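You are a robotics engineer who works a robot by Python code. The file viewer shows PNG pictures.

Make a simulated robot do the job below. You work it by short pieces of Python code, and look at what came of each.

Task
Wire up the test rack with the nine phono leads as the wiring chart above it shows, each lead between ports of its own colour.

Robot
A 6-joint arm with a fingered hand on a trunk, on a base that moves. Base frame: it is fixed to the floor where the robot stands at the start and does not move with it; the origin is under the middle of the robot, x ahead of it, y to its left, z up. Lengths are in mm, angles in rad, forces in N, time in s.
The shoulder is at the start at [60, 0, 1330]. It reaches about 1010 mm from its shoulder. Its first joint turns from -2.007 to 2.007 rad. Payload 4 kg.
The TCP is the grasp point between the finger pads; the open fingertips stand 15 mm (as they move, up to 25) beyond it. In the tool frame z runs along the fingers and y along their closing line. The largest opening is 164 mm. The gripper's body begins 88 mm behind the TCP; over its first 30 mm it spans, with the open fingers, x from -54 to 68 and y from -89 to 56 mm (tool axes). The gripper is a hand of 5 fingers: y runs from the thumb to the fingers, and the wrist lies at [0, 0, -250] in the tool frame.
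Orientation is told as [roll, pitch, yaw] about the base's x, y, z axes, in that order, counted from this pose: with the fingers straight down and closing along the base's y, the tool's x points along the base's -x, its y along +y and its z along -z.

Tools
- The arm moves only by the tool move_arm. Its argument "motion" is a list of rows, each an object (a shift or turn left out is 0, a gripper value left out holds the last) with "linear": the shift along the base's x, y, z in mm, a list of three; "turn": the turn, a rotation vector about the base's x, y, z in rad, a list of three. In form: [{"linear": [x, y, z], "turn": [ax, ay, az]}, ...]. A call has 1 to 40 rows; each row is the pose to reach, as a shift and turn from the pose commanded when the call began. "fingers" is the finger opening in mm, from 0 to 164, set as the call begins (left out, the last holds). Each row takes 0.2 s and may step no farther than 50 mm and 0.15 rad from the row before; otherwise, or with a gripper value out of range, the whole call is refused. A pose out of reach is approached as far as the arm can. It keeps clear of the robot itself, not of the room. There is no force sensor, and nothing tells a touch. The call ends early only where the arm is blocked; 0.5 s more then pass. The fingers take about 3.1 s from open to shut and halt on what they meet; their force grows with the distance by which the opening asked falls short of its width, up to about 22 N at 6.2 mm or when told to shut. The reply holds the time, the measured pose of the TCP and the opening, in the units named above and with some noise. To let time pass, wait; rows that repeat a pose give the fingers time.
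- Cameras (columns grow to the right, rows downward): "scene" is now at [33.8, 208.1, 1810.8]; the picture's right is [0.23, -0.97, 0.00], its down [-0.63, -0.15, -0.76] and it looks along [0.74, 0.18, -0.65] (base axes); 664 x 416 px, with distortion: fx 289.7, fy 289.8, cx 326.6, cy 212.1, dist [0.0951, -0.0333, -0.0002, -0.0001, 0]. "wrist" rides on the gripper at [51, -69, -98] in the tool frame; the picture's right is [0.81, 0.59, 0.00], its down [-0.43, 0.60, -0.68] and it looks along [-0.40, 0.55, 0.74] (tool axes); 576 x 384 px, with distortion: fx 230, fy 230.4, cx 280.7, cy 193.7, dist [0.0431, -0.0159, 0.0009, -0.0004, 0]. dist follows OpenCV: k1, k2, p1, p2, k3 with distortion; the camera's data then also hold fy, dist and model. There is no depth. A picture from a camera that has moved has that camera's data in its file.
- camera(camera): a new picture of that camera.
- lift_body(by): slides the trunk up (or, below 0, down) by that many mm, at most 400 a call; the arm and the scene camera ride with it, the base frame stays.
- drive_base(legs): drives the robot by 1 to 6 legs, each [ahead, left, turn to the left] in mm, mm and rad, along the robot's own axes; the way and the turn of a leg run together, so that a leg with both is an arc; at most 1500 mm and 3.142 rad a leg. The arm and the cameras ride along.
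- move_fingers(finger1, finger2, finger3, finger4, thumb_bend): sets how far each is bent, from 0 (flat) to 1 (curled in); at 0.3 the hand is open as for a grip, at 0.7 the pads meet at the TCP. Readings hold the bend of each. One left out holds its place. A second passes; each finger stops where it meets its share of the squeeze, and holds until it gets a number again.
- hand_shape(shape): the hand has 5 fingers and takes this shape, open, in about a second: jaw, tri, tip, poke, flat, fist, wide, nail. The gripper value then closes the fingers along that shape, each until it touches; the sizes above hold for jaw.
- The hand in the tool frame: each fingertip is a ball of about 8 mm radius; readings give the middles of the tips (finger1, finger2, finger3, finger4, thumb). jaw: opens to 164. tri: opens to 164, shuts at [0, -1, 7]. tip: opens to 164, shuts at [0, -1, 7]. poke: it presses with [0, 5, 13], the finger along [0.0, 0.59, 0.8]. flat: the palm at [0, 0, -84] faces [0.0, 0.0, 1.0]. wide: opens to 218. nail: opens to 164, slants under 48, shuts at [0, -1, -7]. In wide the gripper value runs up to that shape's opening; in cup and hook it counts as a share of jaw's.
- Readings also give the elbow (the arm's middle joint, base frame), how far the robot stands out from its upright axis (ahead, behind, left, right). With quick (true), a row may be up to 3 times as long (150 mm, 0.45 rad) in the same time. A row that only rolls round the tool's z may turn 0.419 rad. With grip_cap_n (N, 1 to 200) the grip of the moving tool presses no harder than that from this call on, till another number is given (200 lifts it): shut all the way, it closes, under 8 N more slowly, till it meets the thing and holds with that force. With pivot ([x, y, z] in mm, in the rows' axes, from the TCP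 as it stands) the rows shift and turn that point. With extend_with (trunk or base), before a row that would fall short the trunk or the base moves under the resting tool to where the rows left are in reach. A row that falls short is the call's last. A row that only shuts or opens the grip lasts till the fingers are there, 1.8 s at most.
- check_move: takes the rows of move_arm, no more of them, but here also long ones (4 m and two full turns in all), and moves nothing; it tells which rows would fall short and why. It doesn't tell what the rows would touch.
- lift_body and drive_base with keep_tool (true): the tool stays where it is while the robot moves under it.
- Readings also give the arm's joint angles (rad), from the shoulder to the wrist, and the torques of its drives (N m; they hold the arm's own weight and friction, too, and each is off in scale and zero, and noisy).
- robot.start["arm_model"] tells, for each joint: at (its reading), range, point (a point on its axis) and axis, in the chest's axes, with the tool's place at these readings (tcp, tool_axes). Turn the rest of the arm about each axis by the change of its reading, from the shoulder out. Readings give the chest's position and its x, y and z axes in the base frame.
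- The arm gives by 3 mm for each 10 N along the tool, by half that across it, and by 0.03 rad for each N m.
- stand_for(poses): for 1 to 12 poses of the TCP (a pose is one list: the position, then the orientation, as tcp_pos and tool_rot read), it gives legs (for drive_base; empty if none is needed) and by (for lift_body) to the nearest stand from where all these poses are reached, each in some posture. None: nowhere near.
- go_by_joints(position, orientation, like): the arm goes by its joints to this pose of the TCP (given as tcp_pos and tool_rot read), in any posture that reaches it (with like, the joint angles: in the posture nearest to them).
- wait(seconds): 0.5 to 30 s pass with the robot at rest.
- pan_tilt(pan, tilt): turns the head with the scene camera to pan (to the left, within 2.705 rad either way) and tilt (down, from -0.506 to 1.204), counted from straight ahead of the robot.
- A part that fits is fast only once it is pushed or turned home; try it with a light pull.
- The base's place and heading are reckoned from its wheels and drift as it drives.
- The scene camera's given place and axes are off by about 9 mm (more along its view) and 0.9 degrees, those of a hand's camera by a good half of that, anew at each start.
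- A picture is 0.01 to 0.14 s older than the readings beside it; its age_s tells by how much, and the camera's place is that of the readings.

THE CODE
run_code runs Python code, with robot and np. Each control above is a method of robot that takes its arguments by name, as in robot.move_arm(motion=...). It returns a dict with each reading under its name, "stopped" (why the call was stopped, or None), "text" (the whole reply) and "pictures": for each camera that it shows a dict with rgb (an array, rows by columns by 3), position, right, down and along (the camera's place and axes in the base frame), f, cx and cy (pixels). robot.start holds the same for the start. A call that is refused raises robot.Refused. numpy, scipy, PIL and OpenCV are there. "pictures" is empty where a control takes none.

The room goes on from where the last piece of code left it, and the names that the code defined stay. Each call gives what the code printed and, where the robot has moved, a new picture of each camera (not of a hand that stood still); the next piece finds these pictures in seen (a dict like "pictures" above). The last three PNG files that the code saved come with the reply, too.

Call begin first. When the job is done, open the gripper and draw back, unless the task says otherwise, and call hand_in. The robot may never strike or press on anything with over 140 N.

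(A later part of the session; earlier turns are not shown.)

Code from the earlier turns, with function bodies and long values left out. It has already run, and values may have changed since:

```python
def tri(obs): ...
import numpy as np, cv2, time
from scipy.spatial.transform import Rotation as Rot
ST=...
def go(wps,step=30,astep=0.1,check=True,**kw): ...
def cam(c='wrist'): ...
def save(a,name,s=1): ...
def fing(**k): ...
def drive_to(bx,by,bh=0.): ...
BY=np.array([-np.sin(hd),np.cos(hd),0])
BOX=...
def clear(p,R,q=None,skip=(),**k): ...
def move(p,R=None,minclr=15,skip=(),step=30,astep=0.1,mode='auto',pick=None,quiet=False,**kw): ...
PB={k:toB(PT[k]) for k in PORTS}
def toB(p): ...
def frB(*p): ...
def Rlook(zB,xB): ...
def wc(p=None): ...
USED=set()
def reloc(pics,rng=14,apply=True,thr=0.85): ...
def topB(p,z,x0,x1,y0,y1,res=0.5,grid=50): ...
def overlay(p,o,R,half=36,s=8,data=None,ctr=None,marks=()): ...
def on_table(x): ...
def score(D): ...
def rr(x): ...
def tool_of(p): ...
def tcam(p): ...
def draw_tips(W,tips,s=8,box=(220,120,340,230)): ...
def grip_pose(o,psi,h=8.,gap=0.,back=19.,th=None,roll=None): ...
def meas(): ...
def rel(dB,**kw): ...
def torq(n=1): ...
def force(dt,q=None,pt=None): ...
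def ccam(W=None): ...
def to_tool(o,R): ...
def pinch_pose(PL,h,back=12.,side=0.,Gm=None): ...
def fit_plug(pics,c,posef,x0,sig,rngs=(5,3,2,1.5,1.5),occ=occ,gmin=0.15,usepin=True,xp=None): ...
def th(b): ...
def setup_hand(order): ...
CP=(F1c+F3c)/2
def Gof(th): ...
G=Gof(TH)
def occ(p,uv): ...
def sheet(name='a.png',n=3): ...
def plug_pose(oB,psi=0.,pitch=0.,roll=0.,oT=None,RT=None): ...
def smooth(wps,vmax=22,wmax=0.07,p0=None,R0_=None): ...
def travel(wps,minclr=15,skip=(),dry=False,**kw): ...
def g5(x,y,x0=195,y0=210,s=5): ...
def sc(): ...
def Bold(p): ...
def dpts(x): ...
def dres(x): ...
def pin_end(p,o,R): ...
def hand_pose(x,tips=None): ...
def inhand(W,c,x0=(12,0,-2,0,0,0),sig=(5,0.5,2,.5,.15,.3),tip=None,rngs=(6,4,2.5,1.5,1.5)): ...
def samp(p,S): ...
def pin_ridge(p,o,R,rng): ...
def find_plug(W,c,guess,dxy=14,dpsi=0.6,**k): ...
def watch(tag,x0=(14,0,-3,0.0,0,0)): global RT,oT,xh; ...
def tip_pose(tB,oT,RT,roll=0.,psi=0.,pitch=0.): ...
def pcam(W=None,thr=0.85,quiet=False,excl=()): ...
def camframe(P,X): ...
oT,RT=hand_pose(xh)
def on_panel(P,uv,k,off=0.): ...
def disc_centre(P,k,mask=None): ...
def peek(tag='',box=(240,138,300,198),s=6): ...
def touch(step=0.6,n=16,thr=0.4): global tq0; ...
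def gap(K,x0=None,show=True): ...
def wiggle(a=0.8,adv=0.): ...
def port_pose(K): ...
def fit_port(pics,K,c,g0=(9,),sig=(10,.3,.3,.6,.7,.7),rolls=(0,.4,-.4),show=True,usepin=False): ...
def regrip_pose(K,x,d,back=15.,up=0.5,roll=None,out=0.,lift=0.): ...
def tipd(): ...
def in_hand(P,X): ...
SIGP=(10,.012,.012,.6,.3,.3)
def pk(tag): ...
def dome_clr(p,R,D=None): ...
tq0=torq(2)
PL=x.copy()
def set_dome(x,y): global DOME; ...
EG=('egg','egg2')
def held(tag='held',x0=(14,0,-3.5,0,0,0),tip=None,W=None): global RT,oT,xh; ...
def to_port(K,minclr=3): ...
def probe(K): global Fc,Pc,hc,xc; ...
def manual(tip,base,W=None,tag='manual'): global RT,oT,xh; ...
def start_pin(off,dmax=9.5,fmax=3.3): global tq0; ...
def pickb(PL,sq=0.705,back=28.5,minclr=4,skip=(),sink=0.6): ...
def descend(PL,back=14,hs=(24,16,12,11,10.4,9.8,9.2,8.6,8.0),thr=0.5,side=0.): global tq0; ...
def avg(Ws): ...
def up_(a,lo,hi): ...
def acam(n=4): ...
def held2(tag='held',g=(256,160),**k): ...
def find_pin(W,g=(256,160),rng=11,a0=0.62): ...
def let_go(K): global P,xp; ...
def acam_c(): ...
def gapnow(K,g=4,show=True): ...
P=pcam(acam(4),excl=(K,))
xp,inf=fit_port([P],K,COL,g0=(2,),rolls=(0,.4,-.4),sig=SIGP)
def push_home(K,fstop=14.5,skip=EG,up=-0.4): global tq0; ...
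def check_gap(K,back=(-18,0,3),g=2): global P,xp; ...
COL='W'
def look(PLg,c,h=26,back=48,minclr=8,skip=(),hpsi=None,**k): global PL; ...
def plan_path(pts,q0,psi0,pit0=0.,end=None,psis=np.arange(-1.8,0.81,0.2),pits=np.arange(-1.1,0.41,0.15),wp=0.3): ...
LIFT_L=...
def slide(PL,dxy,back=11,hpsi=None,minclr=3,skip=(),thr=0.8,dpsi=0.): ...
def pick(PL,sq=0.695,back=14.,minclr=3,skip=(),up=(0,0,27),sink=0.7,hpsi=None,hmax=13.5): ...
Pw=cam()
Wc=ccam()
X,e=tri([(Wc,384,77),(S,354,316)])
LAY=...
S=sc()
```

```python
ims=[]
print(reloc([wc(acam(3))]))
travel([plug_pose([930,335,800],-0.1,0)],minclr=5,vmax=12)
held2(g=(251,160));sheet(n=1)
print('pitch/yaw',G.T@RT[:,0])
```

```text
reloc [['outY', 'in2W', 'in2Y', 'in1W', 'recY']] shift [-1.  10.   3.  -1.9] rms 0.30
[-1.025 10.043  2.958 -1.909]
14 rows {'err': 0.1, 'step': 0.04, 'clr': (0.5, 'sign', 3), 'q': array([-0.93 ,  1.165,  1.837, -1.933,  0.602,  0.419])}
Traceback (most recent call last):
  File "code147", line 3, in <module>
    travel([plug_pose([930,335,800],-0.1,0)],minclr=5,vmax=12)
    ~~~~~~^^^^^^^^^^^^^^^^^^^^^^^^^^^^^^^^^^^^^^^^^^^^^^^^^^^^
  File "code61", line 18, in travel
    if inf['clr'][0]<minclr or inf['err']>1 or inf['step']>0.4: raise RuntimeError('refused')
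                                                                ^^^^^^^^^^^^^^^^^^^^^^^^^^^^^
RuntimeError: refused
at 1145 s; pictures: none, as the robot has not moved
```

```python
ims=[]
travel([plug_pose([945,335,795],-0.35,0)],minclr=5,vmax=12)
held2(g=(251,160));sheet(n=1)
print('pitch/yaw',G.T@RT[:,0])
```

```text
14 rows {'err': 0.1, 'step': 0.03, 'clr': (25.0, 'egg', 8), 'q': array([-0.939,  1.216,  1.678, -1.518,  0.635,  0.222])}
pin [251.4 162.2] {'s': 0.059, 'amp': 0.111, 'rms': 1.27, 'ang': 0.5}
held [12.5  -0.08 -4.1   0.12  0.07 -0.12] [13.11 -0.02 -3.73  0.07  0.09 -0.01] {'n': 10, 'inl': 8, 'med': 0.21, 'pin': 0, 'po': np.float64(0.0)} tip px [252.8 163. ]
pitch/yaw [0.994 0.086 0.073]
at 1148 s; pictures: scene, wrist, a.png
```

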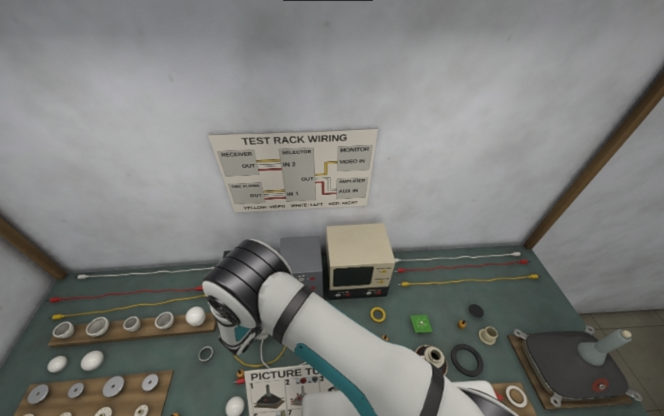

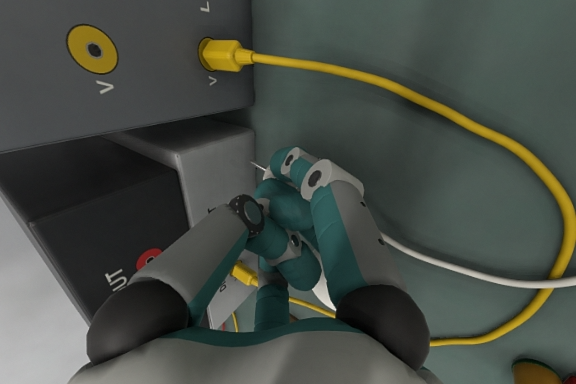

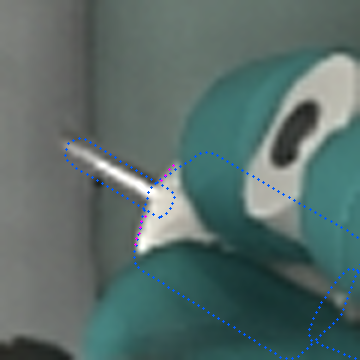

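```python
ims=[]
travel([plug_pose([936,335,790],-0.4,0)],minclr=5,vmax=8)
held2(g=(251,160));sheet(n=1)
print('pitch/yaw',G.T@RT[:,0])
```

```text
4 rows {'err': 0.1, 'step': 0.02, 'clr': (20.0, 'egg', 8), 'q': array([-0.958,  1.232,  1.659, -1.448,  0.652,  0.219])}
pin [249.  160.4] {'s': 0.098, 'amp': 0.128, 'rms': 1.1, 'ang': 0.53}
held [14.12 -0.06 -3.81  0.14  0.03 -0.1 ] [12.62 -0.13 -4.13  0.23 -0.04 -0.12] {'n': 10, 'inl': 10, 'med': 0.16, 'pin': 0, 'po': np.float64(0.0)} tip px [250.7 161.4]
pitch/yaw [ 0.973 -0.016  0.232]
at 1149 s; pictures: scene, wrist, a.png
```

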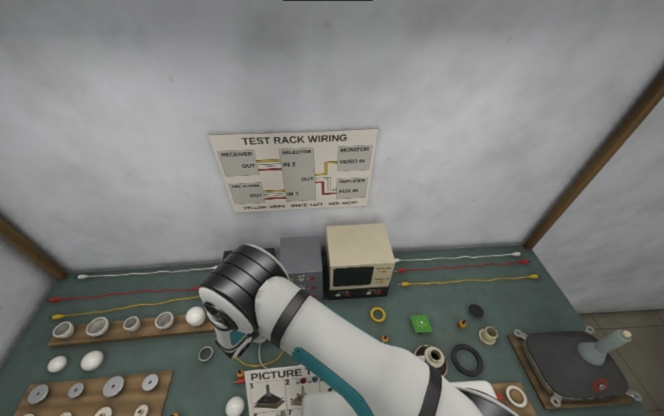

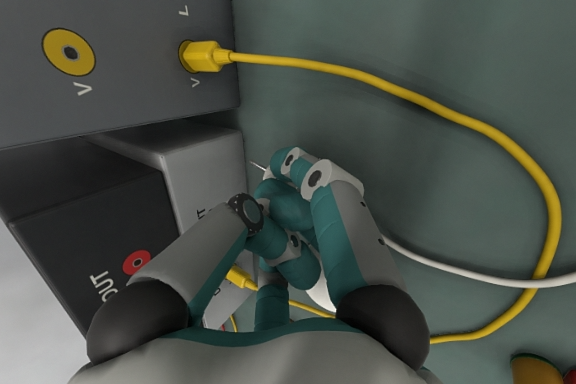

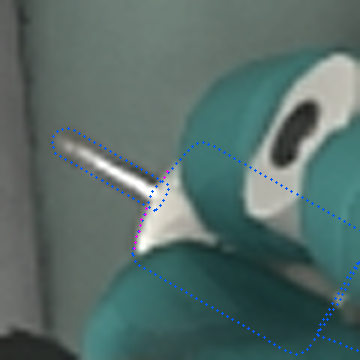

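```python
ims=[]
def level(PLv,thr=2.5,back=12):
    global tq0
    go([pinch_pose(PLv,24,back)],step=8);tq0=torq(2);log=[]
    for hh in (17,14,13,12,11.3,10.6,10,9.4,8.8,8.2,7.6):
        go([pinch_pose(PLv,hh,back)],step=4);F=force(torq(1)-tq0);log.append((hh,F.round(1).tolist()))
        if F[2]>thr:break
    print(log);peek('pressed');rel([0,0,3]);rel([0,0,20],step=6);torq();print('tipd',round(tipd(),1))
level([936,335,-0.4])
held2(g=(253,159));sheet(n=2)
print('pitch/yaw',G.T@RT[:,0])
```

```text
[(17, [-0.4, -0.1, 0.5]), (14, [0.0, 0.0, 0.3]), (13, [-0.2, 0.1, 0.4]), (12, [-0.4, 0.0, 0.6]), (11.3, [0.0, -0.1, 0.7]), (10.6, [0.3, -0.2, 0.4]), (10, [0.5, -0.3, 1.3]), (9.4, [0.3, -0.3, 1.4]), (8.8, [0.8, -0.4, 1.7]), (8.2, [1.1, -0.5, 1.7]), (7.6, [1.2, -0.5, 2.1])]
pressed F [ 1.2 -0.5  2.1] [11.1 -5.2  7.6 -8.6  9.5  7.5]
tipd 23.9
pin [251.  159.9] {'s': 0.086, 'amp': 0.096, 'rms': 0.66, 'ang': 0.6}
held [13.54 -0.06 -3.9   0.04  0.02 -0.09] [12.41 -0.16 -4.51  0.11 -0.02 -0.15] {'n': 9, 'inl': 9, 'med': 0.16, 'pin': 0, 'po': np.float64(0.0)} tip px [252.5 160.9]
pitch/yaw [0.993 0.    0.115]
at 1165 s; pictures: scene, wrist, a.png
```

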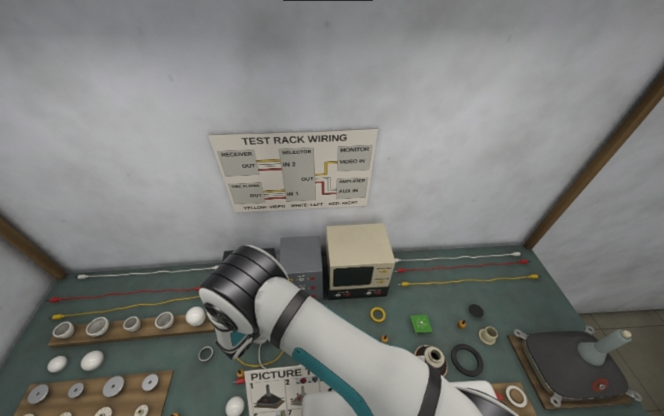

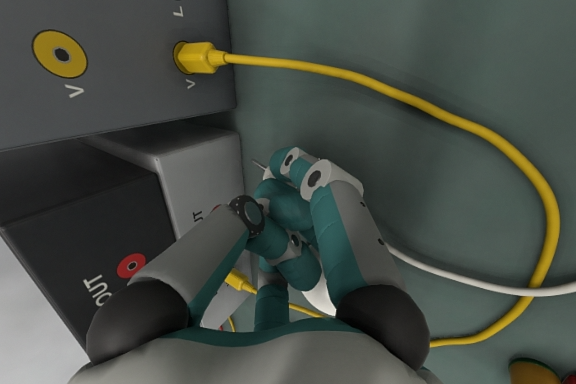

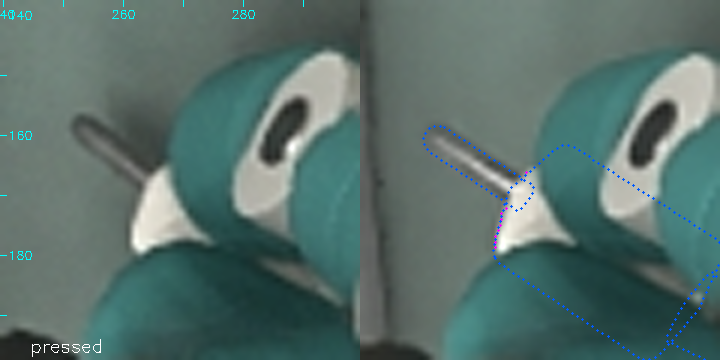

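```python
ims=[];K='disW'
travel([tip_pose([965,360,850],oT,RT,psi=-0.3),tip_pose([972,422,850],oT,RT),tip_pose([975,422,805],oT,RT)],minclr=4,skip=EG,vmax=12)
print(dome_clr(ST.cmdp,ST.cmdR),clear(*tip_pose(PB[K]+[8,0,0],oT,RT),skip=EG))
def to_port(K,minclr=3,skip=EG):
    move(*tip_pose(PB[K]+[-12,0,6],oT,RT),minclr=minclr,step=10,skip=skip,quiet=True)
    P=pcam(acam(2),excl=tuple(USED));t=toB(camframe(P,oT+14*RT[:,0]));rel(PB[K]+[-4.5,0.5,7]-t)
to_port(K);off=probe(K);sheet(n=1)
```

```text
20 rows {'err': 0.0, 'step': 0.06, 'clr': (24.0, 'table', 15), 'q': array([-0.928,  1.185,  1.595, -1.541,  0.433, -0.115])}
(np.float64(23.5), 7) (7.7, 'left', 10)
pnp ['recR', 'recW', 'recY', 'disR'] [-1.3 -0.7  2.8  2.3  0.4  0.9] res 0.31
contact after 4.8 [-1.61 -0.28  0.65]
disc [ 0.  -0.1 -0.2] 0.4 tip px [253.4 161.5] offset [-1.7  0.9  6.9] model [-0.8  1.   6.8]
at 1181 s; pictures: scene, wrist, a.png
```

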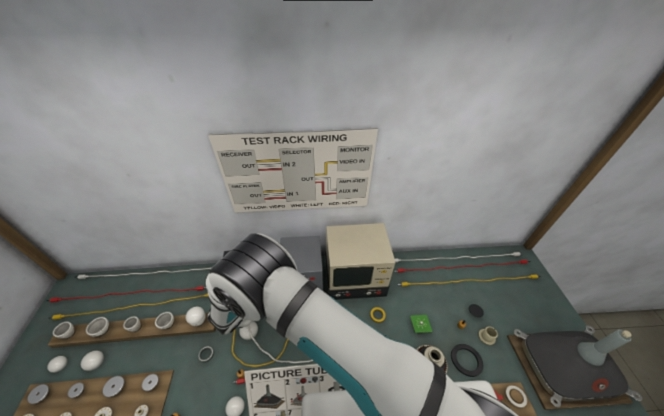

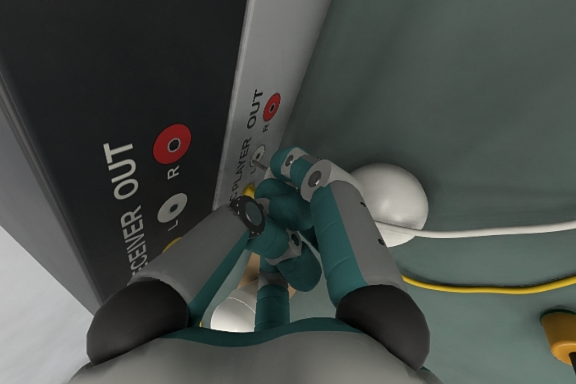

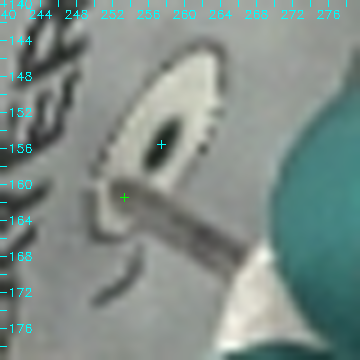

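```python
ims=[];d,F=start_pin(off,dmax=9.5,fmax=3.8);sheet(n=4)
```

```text
2.4 F [0.4 0.  0.1] [10.6 -3.5  8.4 -7.3 11.4  7.6]
4.4 F [-1.7 -0.1  0.9] [10.6 -3.5  8.4 -7.3 11.4  7.6]
6.9 F [-3.1 -0.1  1.2] [10.9 -2.2  8.2 -6.9 11.6  7.7]
8.4 F [-1.5 -0.3  0.6] [10.7 -3.6  7.9 -6.9 11.6  7.7]
0.0:[-0.1 -0.  -0.1] 1.2:[-1.1 -0.1  1.2] 2.4:[-0.9 -0.4  1.2] 3.4:[-2.1 -0.4  1.1] 3.9:[-2.  -0.7  0.9] 4.4:[-1.7 -0.1  0.9] 5.4:[-3.2 -0.5  2. ] 5.9:[-1.6  0.1  1.5] 6.9:[-3.1 -0.1  1.2] 7.4:[-2.9 -0.2  1.7] 7.9:[-3.5  0.2  1.7] 8.4:[-1.5 -0.3  0.6] 9.4:[-3.6  0.1  1.8] 9.9:[-2.9 -0.3  1.1]
9.9 F [-2.9 -0.3  1.1] [11.3 -2.6  8.2 -8.1 13.1  9.1]
at 1220 s; pictures: scene, wrist, a.png
```

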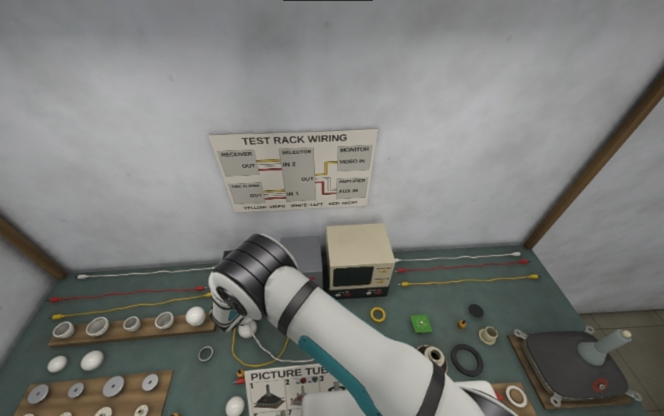

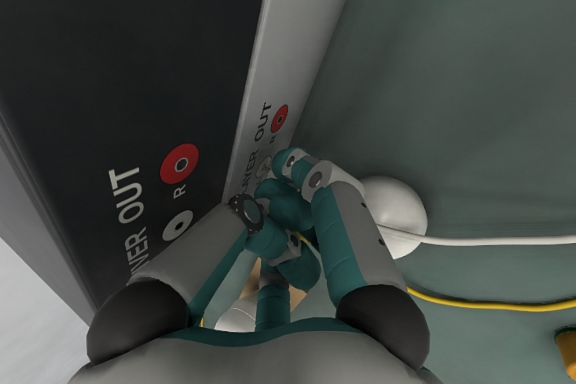

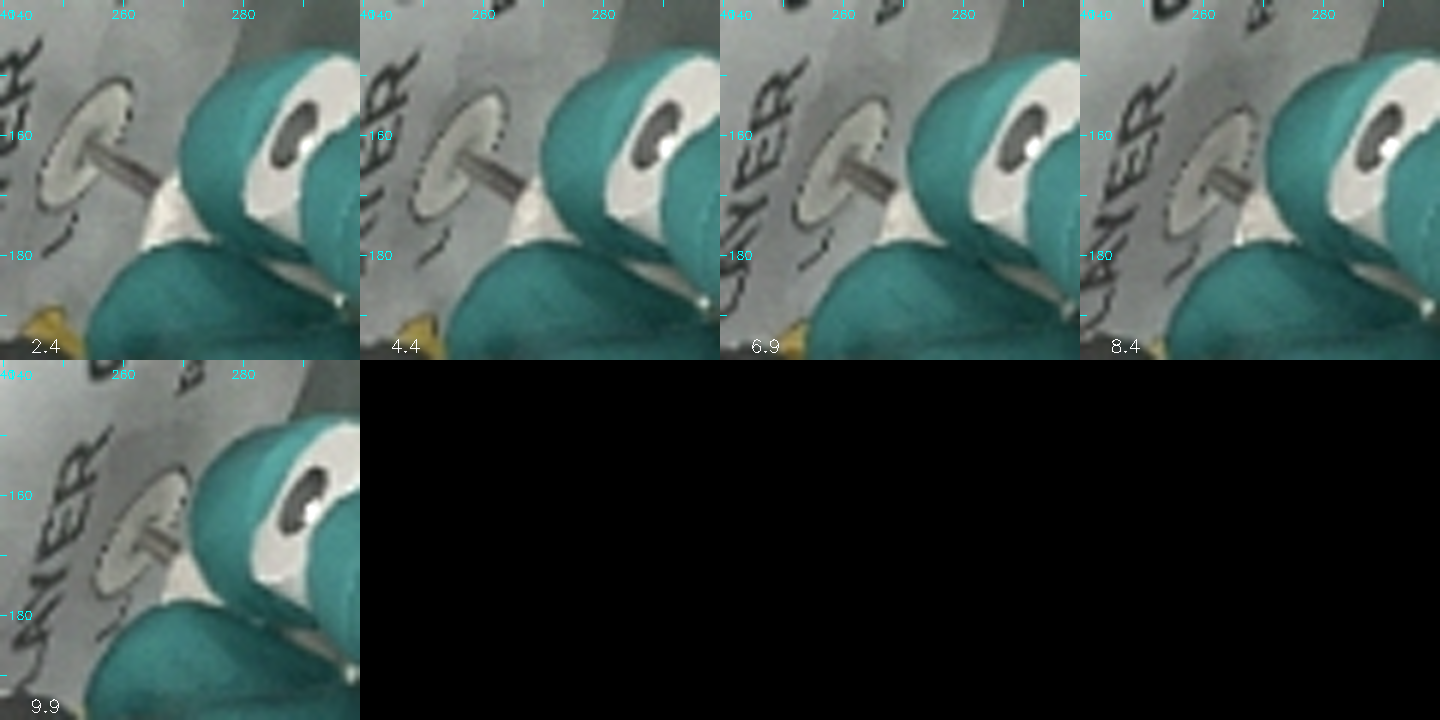

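```python
ims=[]
def let_go(K,g=6.5,op=0.658):
    global P,xp
    fing(finger1=0.675,finger3=0.675);fing(finger1=op,finger3=op);peek('open')
    rel([-6,0,1],step=6)
    move(*regrip_pose(K,np.array([g,0,0,0,0,0.]),np.zeros(3),back=41,up=6,roll=0.),minclr=2,step=6,skip=EG,quiet=True)
    P=pcam(acam(4),excl=tuple(USED)+(K,));P['tips']=ST.tips
    xp,inf=fit_port([P],K,COL,g0=(g,),rolls=(0,.4,-.4),sig=SIGP);print('gap fit',xp.round(2),inf,'d',np.round(P['d'],1));xp[1:3]=0
let_go(K);sheet(n=2)
```

```text
open F [-0.1 -0.2  0.1] [ 16.7  -4.9   7.5 -10.3  14.8   7.9]
pnp ['recR', 'recW', 'recY', 'disR'] [-0.3 -0.6  2.2 -1.8 -2.8  1.6] res 0.37
gap fit [ 6.84  0.    0.    0.13 -0.02 -0.07] {'n': 69, 'inl': 68, 'med': 0.09, 'pin': 0, 'po': np.float64(0.0)} d [-0.3 -0.6  2.2]
at 1224 s; pictures: scene, wrist, a.png
```

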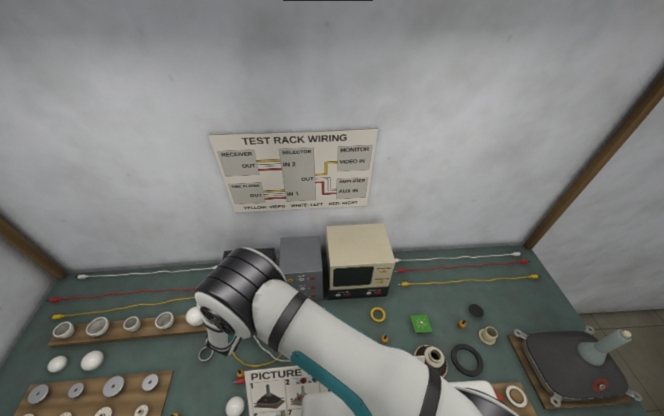

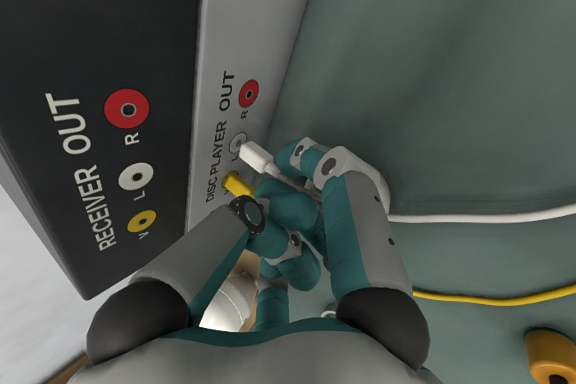

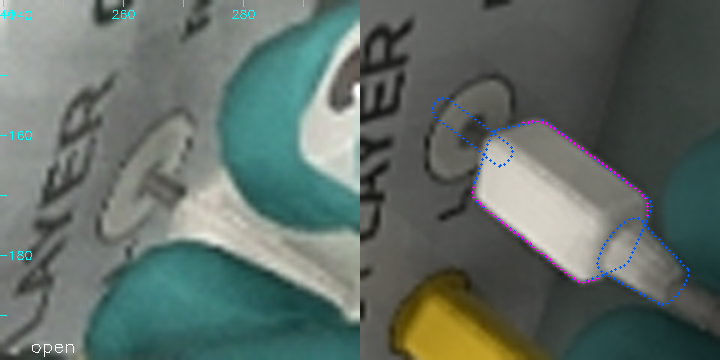

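```python
ims=[]
def tilt(pR,pit):
    p,R=pR;c=p+R@CP;R2=Rot.from_rotvec(BY*pit).as_matrix()@R;return c-R2@CP,R2
def push_home(K,fstop=14.5,skip=EG,up=-0.4,pit=0.):
    global tq0
    x=xp.copy();x[1:3]=0
    move(*tilt(regrip_pose(K,x,P['d'],back=32,up=up,roll=0.),pit),minclr=2,step=6,skip=skip,quiet=True)
    tq0=torq(2);fing(finger1=0.675,finger3=0.675);fing(finger1=0.705,finger3=0.705);peek('shut');log=[];tot=np.zeros(2);adv=0;F=force(torq(1)-tq0);hi=0
    for i in range(int(x[0]+14)):
        a=1.5 if F[0]>-7 else 1.0 if F[0]>-fstop+1.5 else 0.4
        wiggle(0.6,a);adv+=a;F=force(torq(1)-tq0);log.append('%.1f:%s'%(adv,F.round(1)))
        if tipd()>23.5 or adv>x[0]+9: print('SLIP?',tipd());break
        lat=np.array([F[1],F[2]+0.3*F[0]])
        if np.abs(lat).max()>0.9:
            n=np.clip(tot+np.clip(lat*0.3,-.5,.5),[-2,-1.5],[2,1.8]);rel([0,*(n-tot)]);tot=n
        hi=hi+1 if F[0]<-fstop else 0
        if hi>=2 or F[0]<-fstop-3:break
        if i%4==3:peek(i+1)
    print(' '.join(log),'tipd',round(tipd(),1),'lat',tot.round(1));peek('end');return F,adv
def check_gap(K,g=1.5,op=0.658,pit=0.):
    global P,xp
    rel([-3,0,-0.8]);fing(finger1=op,finger3=op);rel([-5,0,1],step=6)
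    move(*tilt(regrip_pose(K,np.array([g,0,0,0,0,0.]),np.zeros(3),back=45,up=8,roll=0.),pit),minclr=2,step=6,skip=EG,quiet=True)
    P=pcam(acam(4),excl=tuple(USED)+(K,));P['tips']=ST.tips
    xp,inf=fit_port([P],K,COL,g0=(g,),rolls=(0,.5,-.5),sig=SIGP);print('GAP',K,xp.round(2),inf,'d',np.round(P['d'],1))
print(dome_clr(*tilt(regrip_pose(K,xp,P['d'],back=32,up=-.4,roll=0.),0.1)),dome_clr(*regrip_pose(K,xp,P['d'],back=32,up=-.4,roll=0.)))
push_home(K,pit=0.1);check_gap(K,pit=0.1);sheet(n=3)
```

```text
(np.float64(5.1), 7) (np.float64(0.1), 7)
shut F [-3.5 -0.3  1.6] [10.2 -4.   8.3 -4.8  6.4  8.1]
4 F [-7.2 -0.4  1.8] [10.7 -2.7  7.7 -4.6  8.2  6.9]
8 F [-11.5   0.3   4.4] [ 7.5 -3.7  7.1 -6.8  7.6  6.5]
1.5:[-5.1 -0.   1.3] 3.0:[-6.5 -0.4  1.8] 4.5:[-7.6 -0.   2.9] 5.5:[-7.2 -0.4  1.8] 6.5:[-11.4  -1.3   3.9] 7.5:[-9.3 -1.5  1.8] 8.5:[-9.9 -0.2  1.9] 9.5:[-10.   -0.3   1.8] 10.5:[-6.8  0.6  4. ] 12.0:[-13.7  -1.2   3.3] 12.4:[-15.8   0.7   4.2] 12.8:[-15.1  -0.3   3.6] tipd 18.7 lat [-1.1 -0.6]
end F [-15.1  -0.3   3.6] [ 7.7 -4.8  6.3 -5.8  8.1  7.9]
pnp ['recR', 'recW', 'recY', 'disR'] [-0.6 -1.1  1.5 -4.9 -2.2  1.4] res 0.33
GAP disW [ 0.55  0.    0.   -0.4   0.1   0.03] {'n': 56, 'inl': 56, 'med': 0.08, 'pin': 0, 'po': np.float64(0.0)} d [-0.6 -1.1  1.5]
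at 1267 s; pictures: scene, wrist, a.png
```

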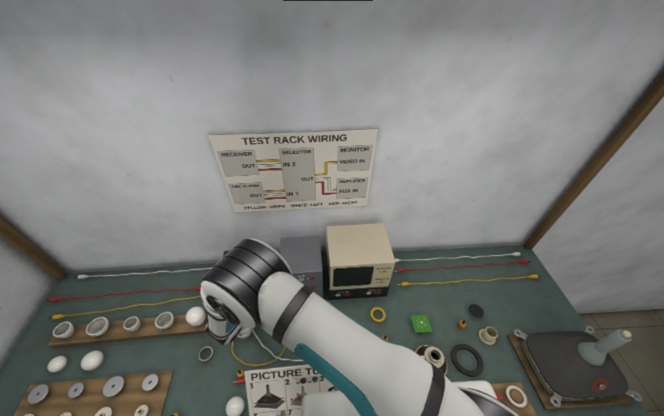

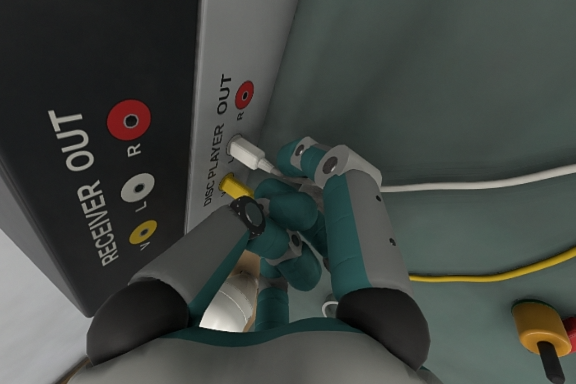

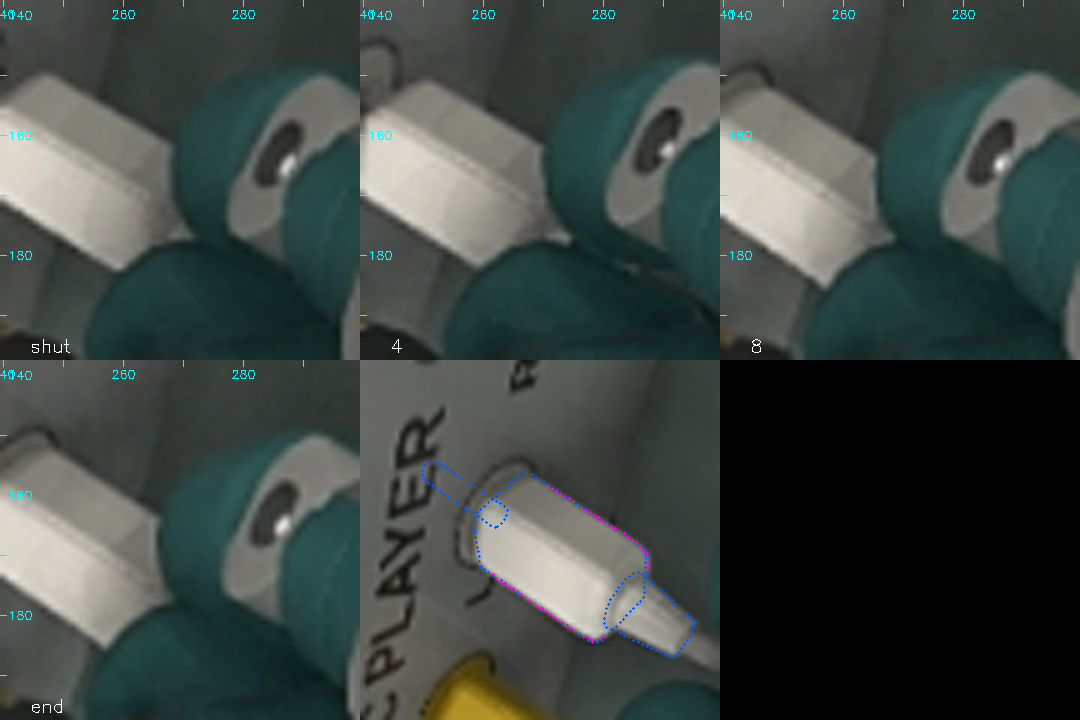

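```python
USED.add('disW');ims=[]
def survey(y=300,x=830,z=1030,box=(720,1000,-20,560),res=0.5,name='a.png'):
    Rr=Rlook((0.0,0,-1),(0.6,-0.8,0)) if False else Rlook((0.0,0,-1),(-0.6,0.8,0))
    move(frB(x,y,z),Rr,minclr=8,quiet=True);W=ccam(acam(2));save(topB(W,764,*box,res,50),name);return W
rel([-5,0,50],step=10);rel([-20,0,80],step=20)
move(frB(860,270,1080),Rlook((-0.35,0,-1),(-0.6,0.8,0)),minclr=8);W1=ccam(acam(2));save(topB(W1,764,720,1000,-20,560,0.5,50),'a.png')
```

```text
move [ 860.  270. 1080.] {'err': 0.0, 'step': 0.13, 'clr': (73.5, 'left', 14), 'q': array([-0.545,  0.513,  1.883,  0.205,  1.042, -0.193])}
at 1275 s; pictures: scene, wrist, a.png
```

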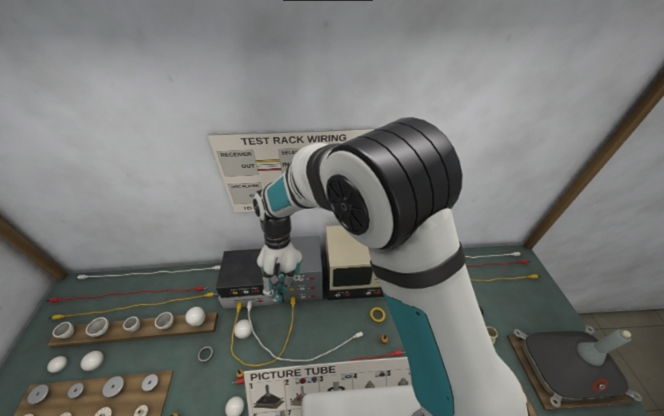

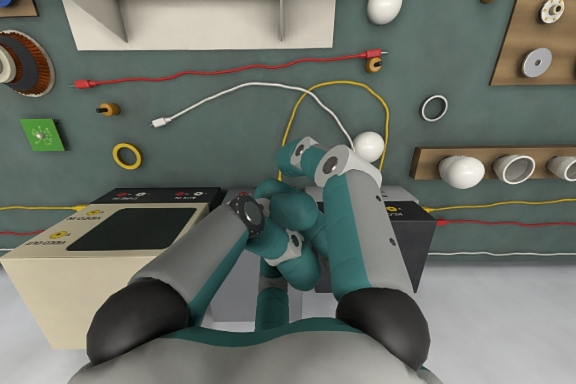

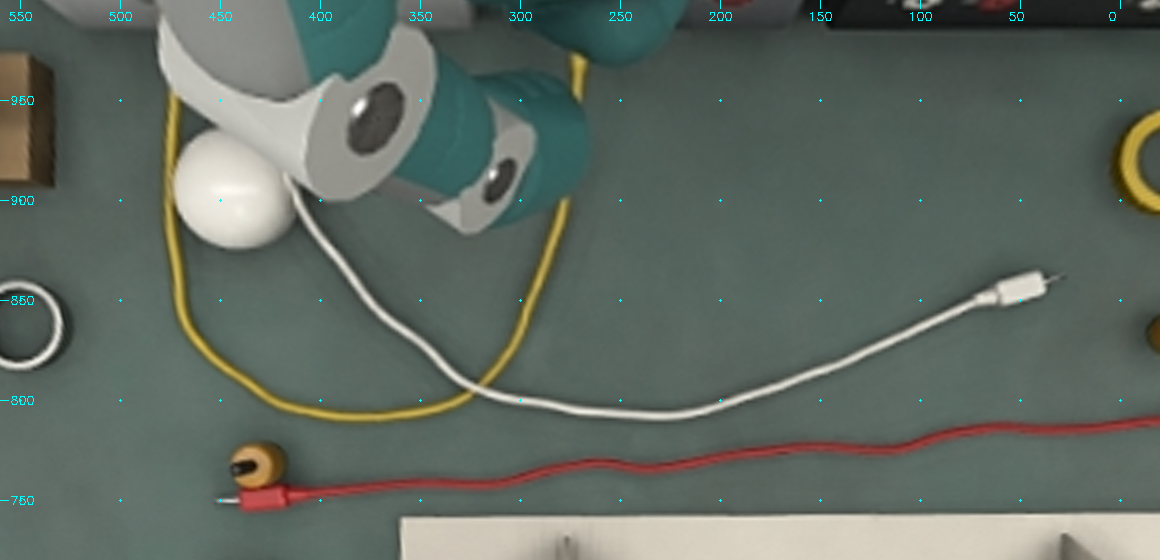

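```python
ims=[];set_dome(904,440);BOX['knob']=((755,415,700),(781,441,806))
fing(finger1=0.648,finger3=0.648)
PLg=[858,38,-1.3]
move(*pinch_pose(PLg,110,48),minclr=10,quiet=True)
look(PLg,'W');pick(PL);held2();sheet(n=5)
print('pitch/yaw',G.T@RT[:,0])
```

```text
plug [857.65  40.07  -1.23] {'n': 76, 'inl': 51, 'med': 0.31, 'pin': 0, 'po': np.float64(0.0), 's': 0.38}
touch at 6.8 [0.6 0.4 2.9]
down F [0.6 0.4 2.9] [ 19.1  -6.1   7.1 -11.5  18.8   6.4]
shut F [ 0.3 -0.   3.9] [12.  -4.4  8.7 -8.  10.4  8.9]
up F [-0.2  0.6  0.7] [12.3 -2.9  8.7 -8.   9.7  9.1]
tipd 23.9
pin [249.3 151. ] {'s': 0.117, 'amp': 0.145, 'rms': 0.67, 'ang': 0.72}
held [17.89 -0.06 -3.47  0.01 -0.1  -0.08] [18.24 -0.21 -4.34  0.04 -0.1   0.15] {'n': 30, 'inl': 28, 'med': 0.18, 'pin': 0, 'po': np.float64(0.0)} tip px [250.6 152.2]
pitch/yaw [ 0.994 -0.101  0.029]
at 1302 s; pictures: scene, wrist, a.png
```

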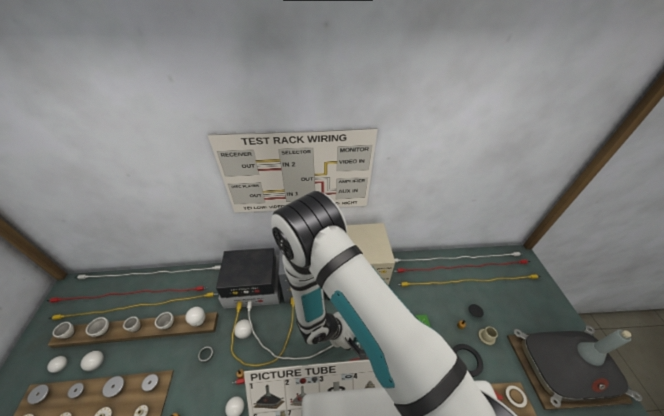

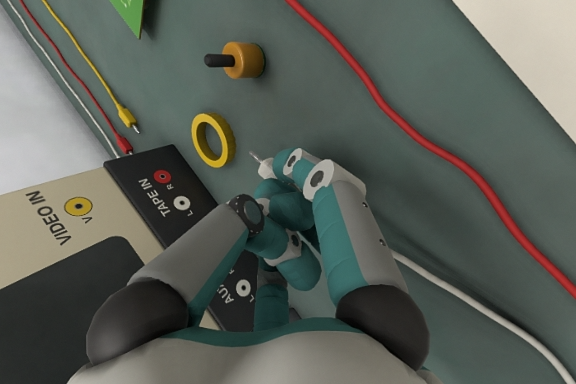

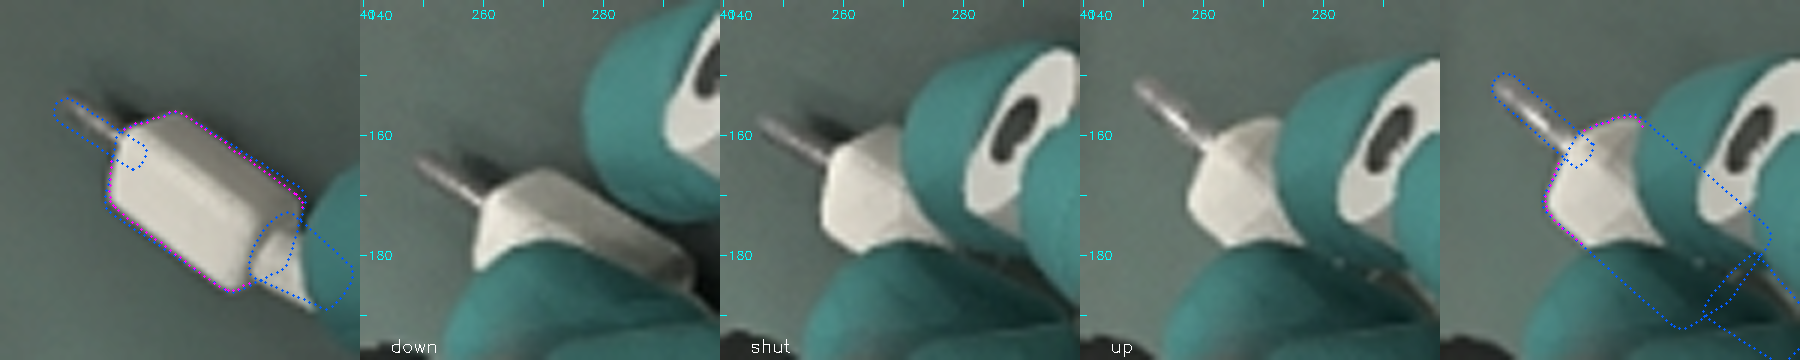

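```python
ims=[];K='in1W'
def look(PLg,c,h=26,back=48,minclr=8,skip=(),hpsi=None,**k):
    global PL,LOOKC
    move(*pinch_pose([PLg[0],PLg[1],PLg[2] if hpsi is None else hpsi],h,back),skip=('table',)+skip,minclr=minclr,quiet=True,step=20)
    W=ccam(acam(2));x,inf,data=find_plug(W,c,PLg,usepin=False,**k);print('plug',x.round(2),inf);PL=x.copy();LOOKC=toB(W['position'])
    ims.append(overlay(W,*on_table(x),half=30,s=6,data=data));return x,inf
def pick(PL,sq=0.695,back=14.,minclr=3,skip=(),up=(0,0,27),sink=0.7,hpsi=None,hmax=13.5):
    def hp(PL):
        PLh=np.array(PL,float)
        if hpsi is not None:
            c=PLh[:2]-back*np.array([np.cos(PL[2]),np.sin(PL[2])]);PLh=np.r_[c+back*np.array([np.cos(hpsi),np.sin(hpsi)]),hpsi]
        return PLh
    PLh=hp(PL)
    move(*pinch_pose(PLh,26,back),skip=('table',)+skip,minclr=minclr,quiet=True)
    hh=descend(PLh,back,hs=(24,17,14,13,12.2,11.6,11,10.4,9.8,9.2,8.6,8.0,7.4,6.8,6.2,5.6,5.0));peek('down')
    if hh>hmax: raise RuntimeError('touched early')
    dz=hh-10.;sh=(np.array(PL[:2])-LOOKC[:2])*(-dz/(LOOKC[2]-766))
    if np.linalg.norm(sh)>0.9:
        go([pinch_pose(PLh,hh+2,back)]);PLh=hp(np.array(PL)+[*sh,0]);go([pinch_pose(PLh,hh+2,back)]);print('shift',sh.round(1))
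        hh=descend(PLh,back,hs=tuple(hh+np.array([2,1.2,.6,0,-.6,-1.2,-1.8])))
    fing(finger1=0.668,finger3=0.668);go([pinch_pose(PLh,hh-sink,back)])
    fing(finger1=sq,finger3=sq);peek('shut')
    rel([up[0]*.1,up[1]*.1,3]);rel(up,step=6);torq();peek('up');print('tipd',round(tipd(),1))
travel([tip_pose([895,60,860],oT,RT,psi=-1.1),tip_pose([950,150,880],oT,RT,psi=-0.5),tip_pose([972,228,860],oT,RT,psi=-0.05),tip_pose([975,234,812],oT,RT)],minclr=4,skip=EG,vmax=12)
peek('there');to_port(K);off=probe(K);sheet(n=2)
```

```text
32 rows {'err': 0.1, 'step': 0.08, 'clr': (29.3, 'sign', 3), 'q': array([-0.644,  1.075,  2.089, -2.608,  0.654,  0.65 ])}
there F [-1.7 -1.2  2. ] [12.3 -2.9  8.7 -8.   9.7  9.1]
pnp ['outY', 'in2R', 'in2W', 'in2Y', 'in1R', 'in1W'] [-0.2 -0.1  2.5 -2.   1.8 -1.4] res 0.86
contact after 4.8 [-0.81  0.09  0.07]
disc [ 0. -0.  0.] 0.81 tip px [250.9 152.5] offset [-1.6  0.2  4.9] model [-1.7 -0.3  5.4]
at 1320 s; pictures: scene, wrist, a.png
```

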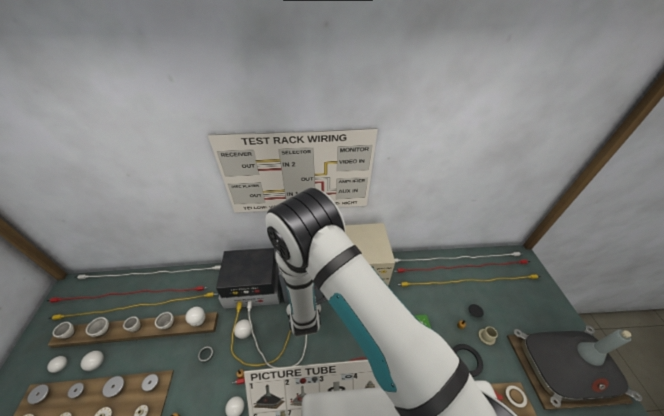

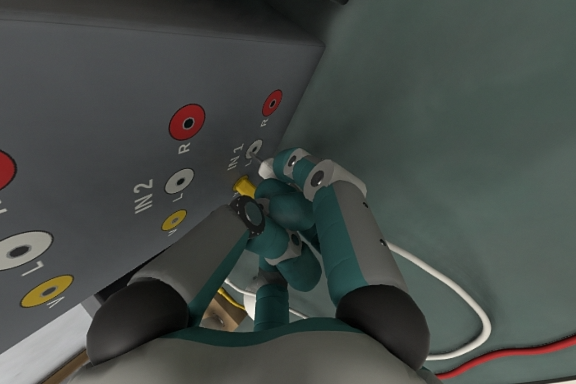

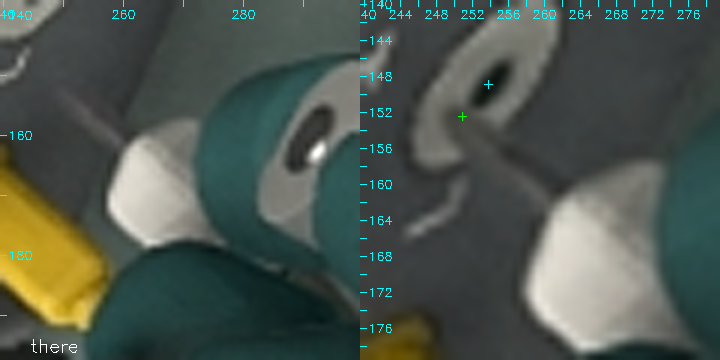

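```python
ims=[];d,F=start_pin(off,dmax=9.5,fmax=3.8)
if d>6 and tipd()>20.5: let_go(K)
sheet(n=4)
```

```text
2.0 F [-0.4 -0.3  0.3] [11.9 -2.1  8.3 -8.   9.7  9.1]
5.0 F [-1.6 -0.2  0.2] [11.9 -2.1  8.3 -8.1 10.5  9.2]
7.0 F [-2.6 -0.1  0.6] [12.7 -1.7  7.6 -7.3 10.9  9.2]
-0.4:[-0.1 -0.   0.1] 0.8:[ 0.3  0.1 -0.4] 2.0:[-0.4 -0.3  0.3] 3.0:[-1.2 -0.1  0.4] 4.0:[-0.3  0.1 -0. ] 5.0:[-1.6 -0.2  0.2] 6.0:[-2.5 -0.2  0.9] 6.5:[-2.3  0.   0.3] 7.0:[-2.6 -0.1  0.6] 7.5:[-0.6  0.   0.3] 8.5:[-1.5  0.3  0.1] 9.5:[-0.1  0.6 -0. ]
9.5 F [-0.1  0.6 -0. ] [14.5 -0.9  8.8 -8.2  9.3  7.4]
open F [ 0.  -0.2  0. ] [ 18.1  -5.9   6.5 -10.3  15.4   6.5]
pnp ['outY', 'in2R', 'in2W', 'in2Y', 'in1R'] [-0.1 -0.7  2.5 -0.2 -0.1 -1.8] res 0.81
gap fit [ 8.13  0.03  0.02  0.17 -0.36 -0.37] {'n': 74, 'inl': 74, 'med': 0.15, 'pin': 0, 'po': np.float64(0.0)} d [-0.1 -0.7  2.5]
at 1351 s; pictures: scene, wrist, a.png
```

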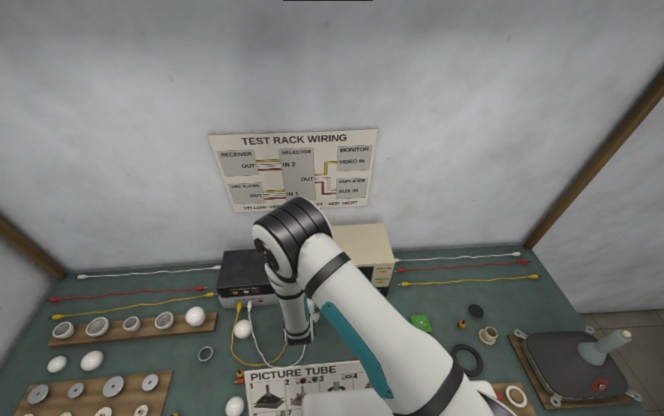

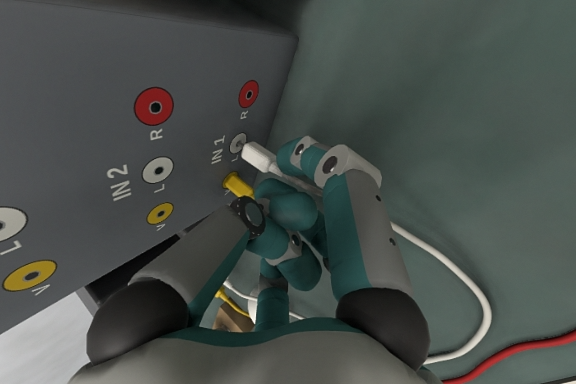

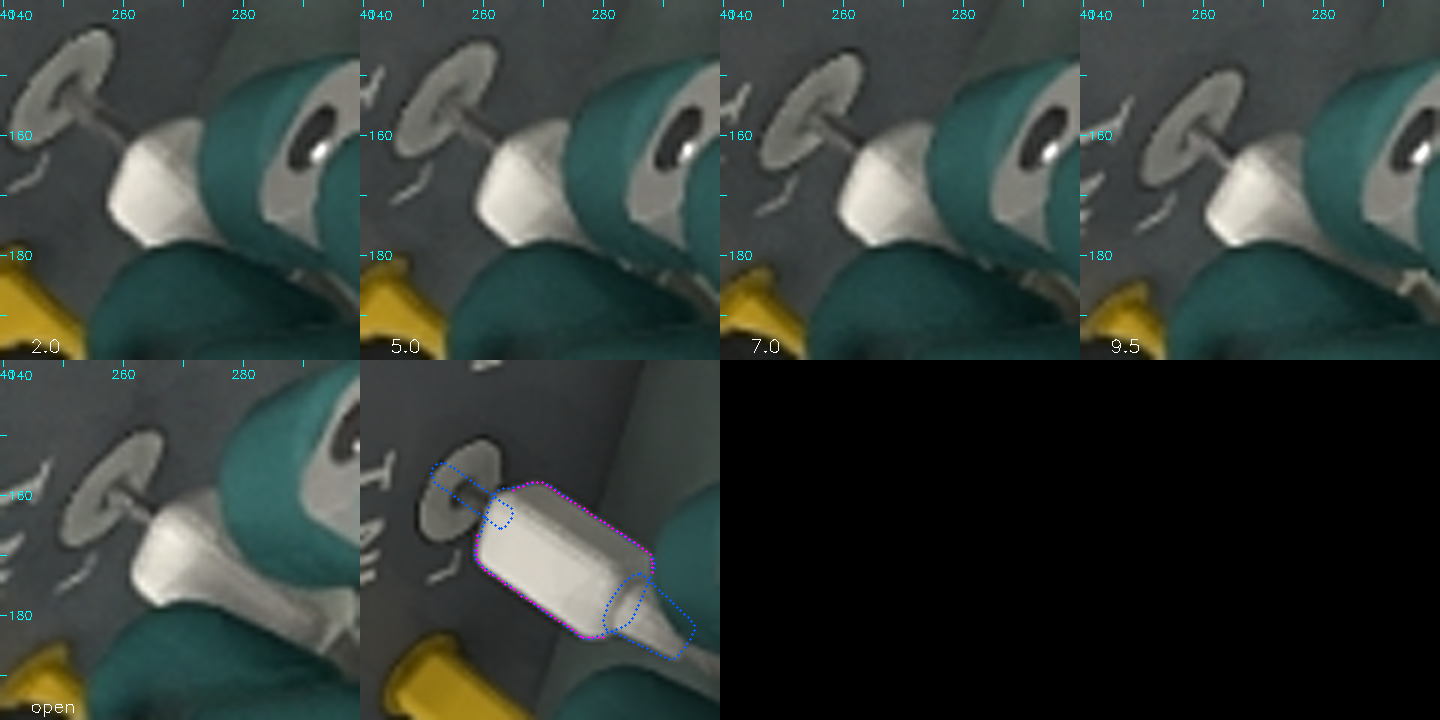

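```python
ims=[];push_home(K);check_gap(K);sheet(n=3)
```

```text
shut F [-3.3  0.   1.6] [ 8.3 -2.6  7.5 -6.   7.1  7.7]
4 F [-7.9  0.9  3.6] [ 9.5 -3.6  8.7 -5.2  7.6  8.1]
8 F [-6.7 -0.7  0.9] [ 8.  -5.   6.6 -8.5  5.2  6.1]
12 F [-8.6 -0.7  2.5] [ 9.  -2.1  8.2 -4.5  9.2  8. ]
SLIP? 22.693170778892927
1.5:[-3.2 -0.5  0.8] 3.0:[-4.7 -0.3  1.3] 4.5:[-5.5 -0.2  0.9] 6.0:[-7.6  1.2  3.2] 7.0:[-8.2  0.7  1. ] 8.0:[-9.3  1.2  1. ] 9.0:[-9.4  0.2  2.3] 10.0:[-8.   0.2  1.4] 11.0:[-9.6  2.2  3.5] 12.0:[-8.9  0.1  2.9] 13.0:[-8.3  0.4 -2.8] 14.0:[-8.6 -0.7  2.5] 15.0:[-8.9 -0.7  1.8] 16.0:[-9.   0.1  2.8] 17.0:[-11.    1.3   1.9] 18.0:[-11.3   0.8   0.7] tipd 22.7 lat [ 2.  -1.5]
end F [-11.3   0.8   0.7] [  6.4 -10.5   6.3  -3.5   9.9   7.2]
pnp ['outY', 'in2R', 'in2W', 'in2Y', 'in1R'] [-0.5 -0.4  2.1 -2.   0.4  0.3] res 0.84
GAP in1W [ 1.1   0.01  0.01  0.15 -0.13 -0.13] {'n': 54, 'inl': 53, 'med': 0.06, 'pin': 0, 'po': np.float64(0.0)} d [-0.5 -0.4  2.1]
at 1405 s; pictures: scene, wrist, a.png
```

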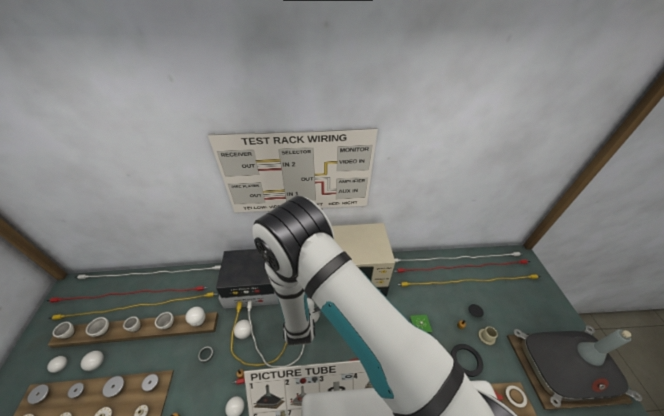

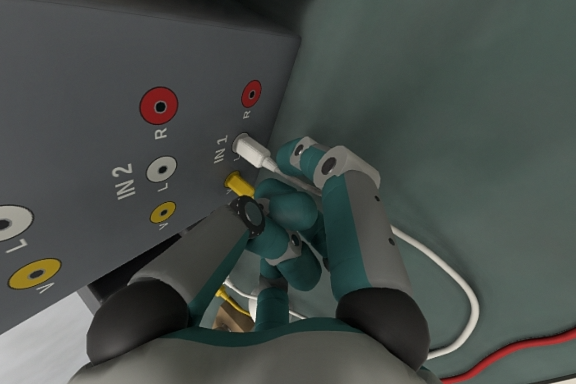

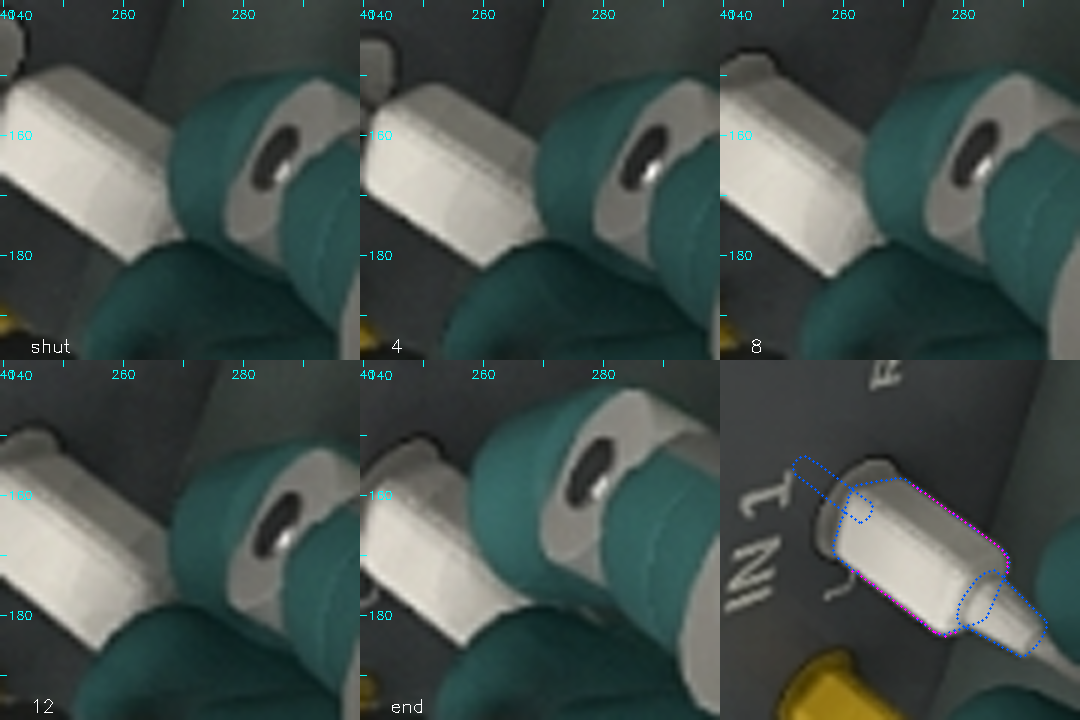

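```python
USED.add('in1W');ims=[];COL='R'
rel([0,0,50],step=10);rel([-10,0,60],step=20)
G0=Gof(0.0);print(G0.round(2),Gof(np.radians(38)).round(2))
move(*pinch_pose([830,60,0],170,0,Gm=G0),minclr=10)
move(*pinch_pose([800,-35,0],70,0,Gm=G0),minclr=8)
W=ccam(acam(2));x,inf,data=find_plug(W,'R',[797,-74,-1.52],usepin=False);print(x,inf);PL=x.copy()
ims.append(overlay(W,*on_table(x),half=30,s=6,data=data));sheet(n=1)
save(topB(W,764,720,900,-170,30,0.25,20),'b.png')
```

```text
[[-0.59 -0.81 -0.  ]
 [-0.81  0.59  0.  ]
 [ 0.    0.   -1.  ]] [[-0.46 -0.81 -0.36]
 [-0.64  0.59 -0.5 ]
 [ 0.62  0.   -0.79]]
move [834.5  60.  936.5] {'err': 0, 'step': 0, 'clr': (47.0, 'sel', 10), 'q': array([-0.17 ,  0.562,  2.402,  0.01 ,  0.178, -2.345]), 'joint': True}
move [804.5 -35.  836.5] {'err': 0.2, 'step': 0.24, 'clr': (27.8, 'knob2', 14), 'q': array([ 0.128,  0.886,  2.351, -0.009, -0.095, -2.623])}
[799.538 -75.434  -1.476] {'n': 79, 'inl': 73, 'med': 0.27, 'pin': 0, 'po': np.float64(0.0), 's': 0.76}
at 1414 s; pictures: scene, wrist, a.png, b.png
```

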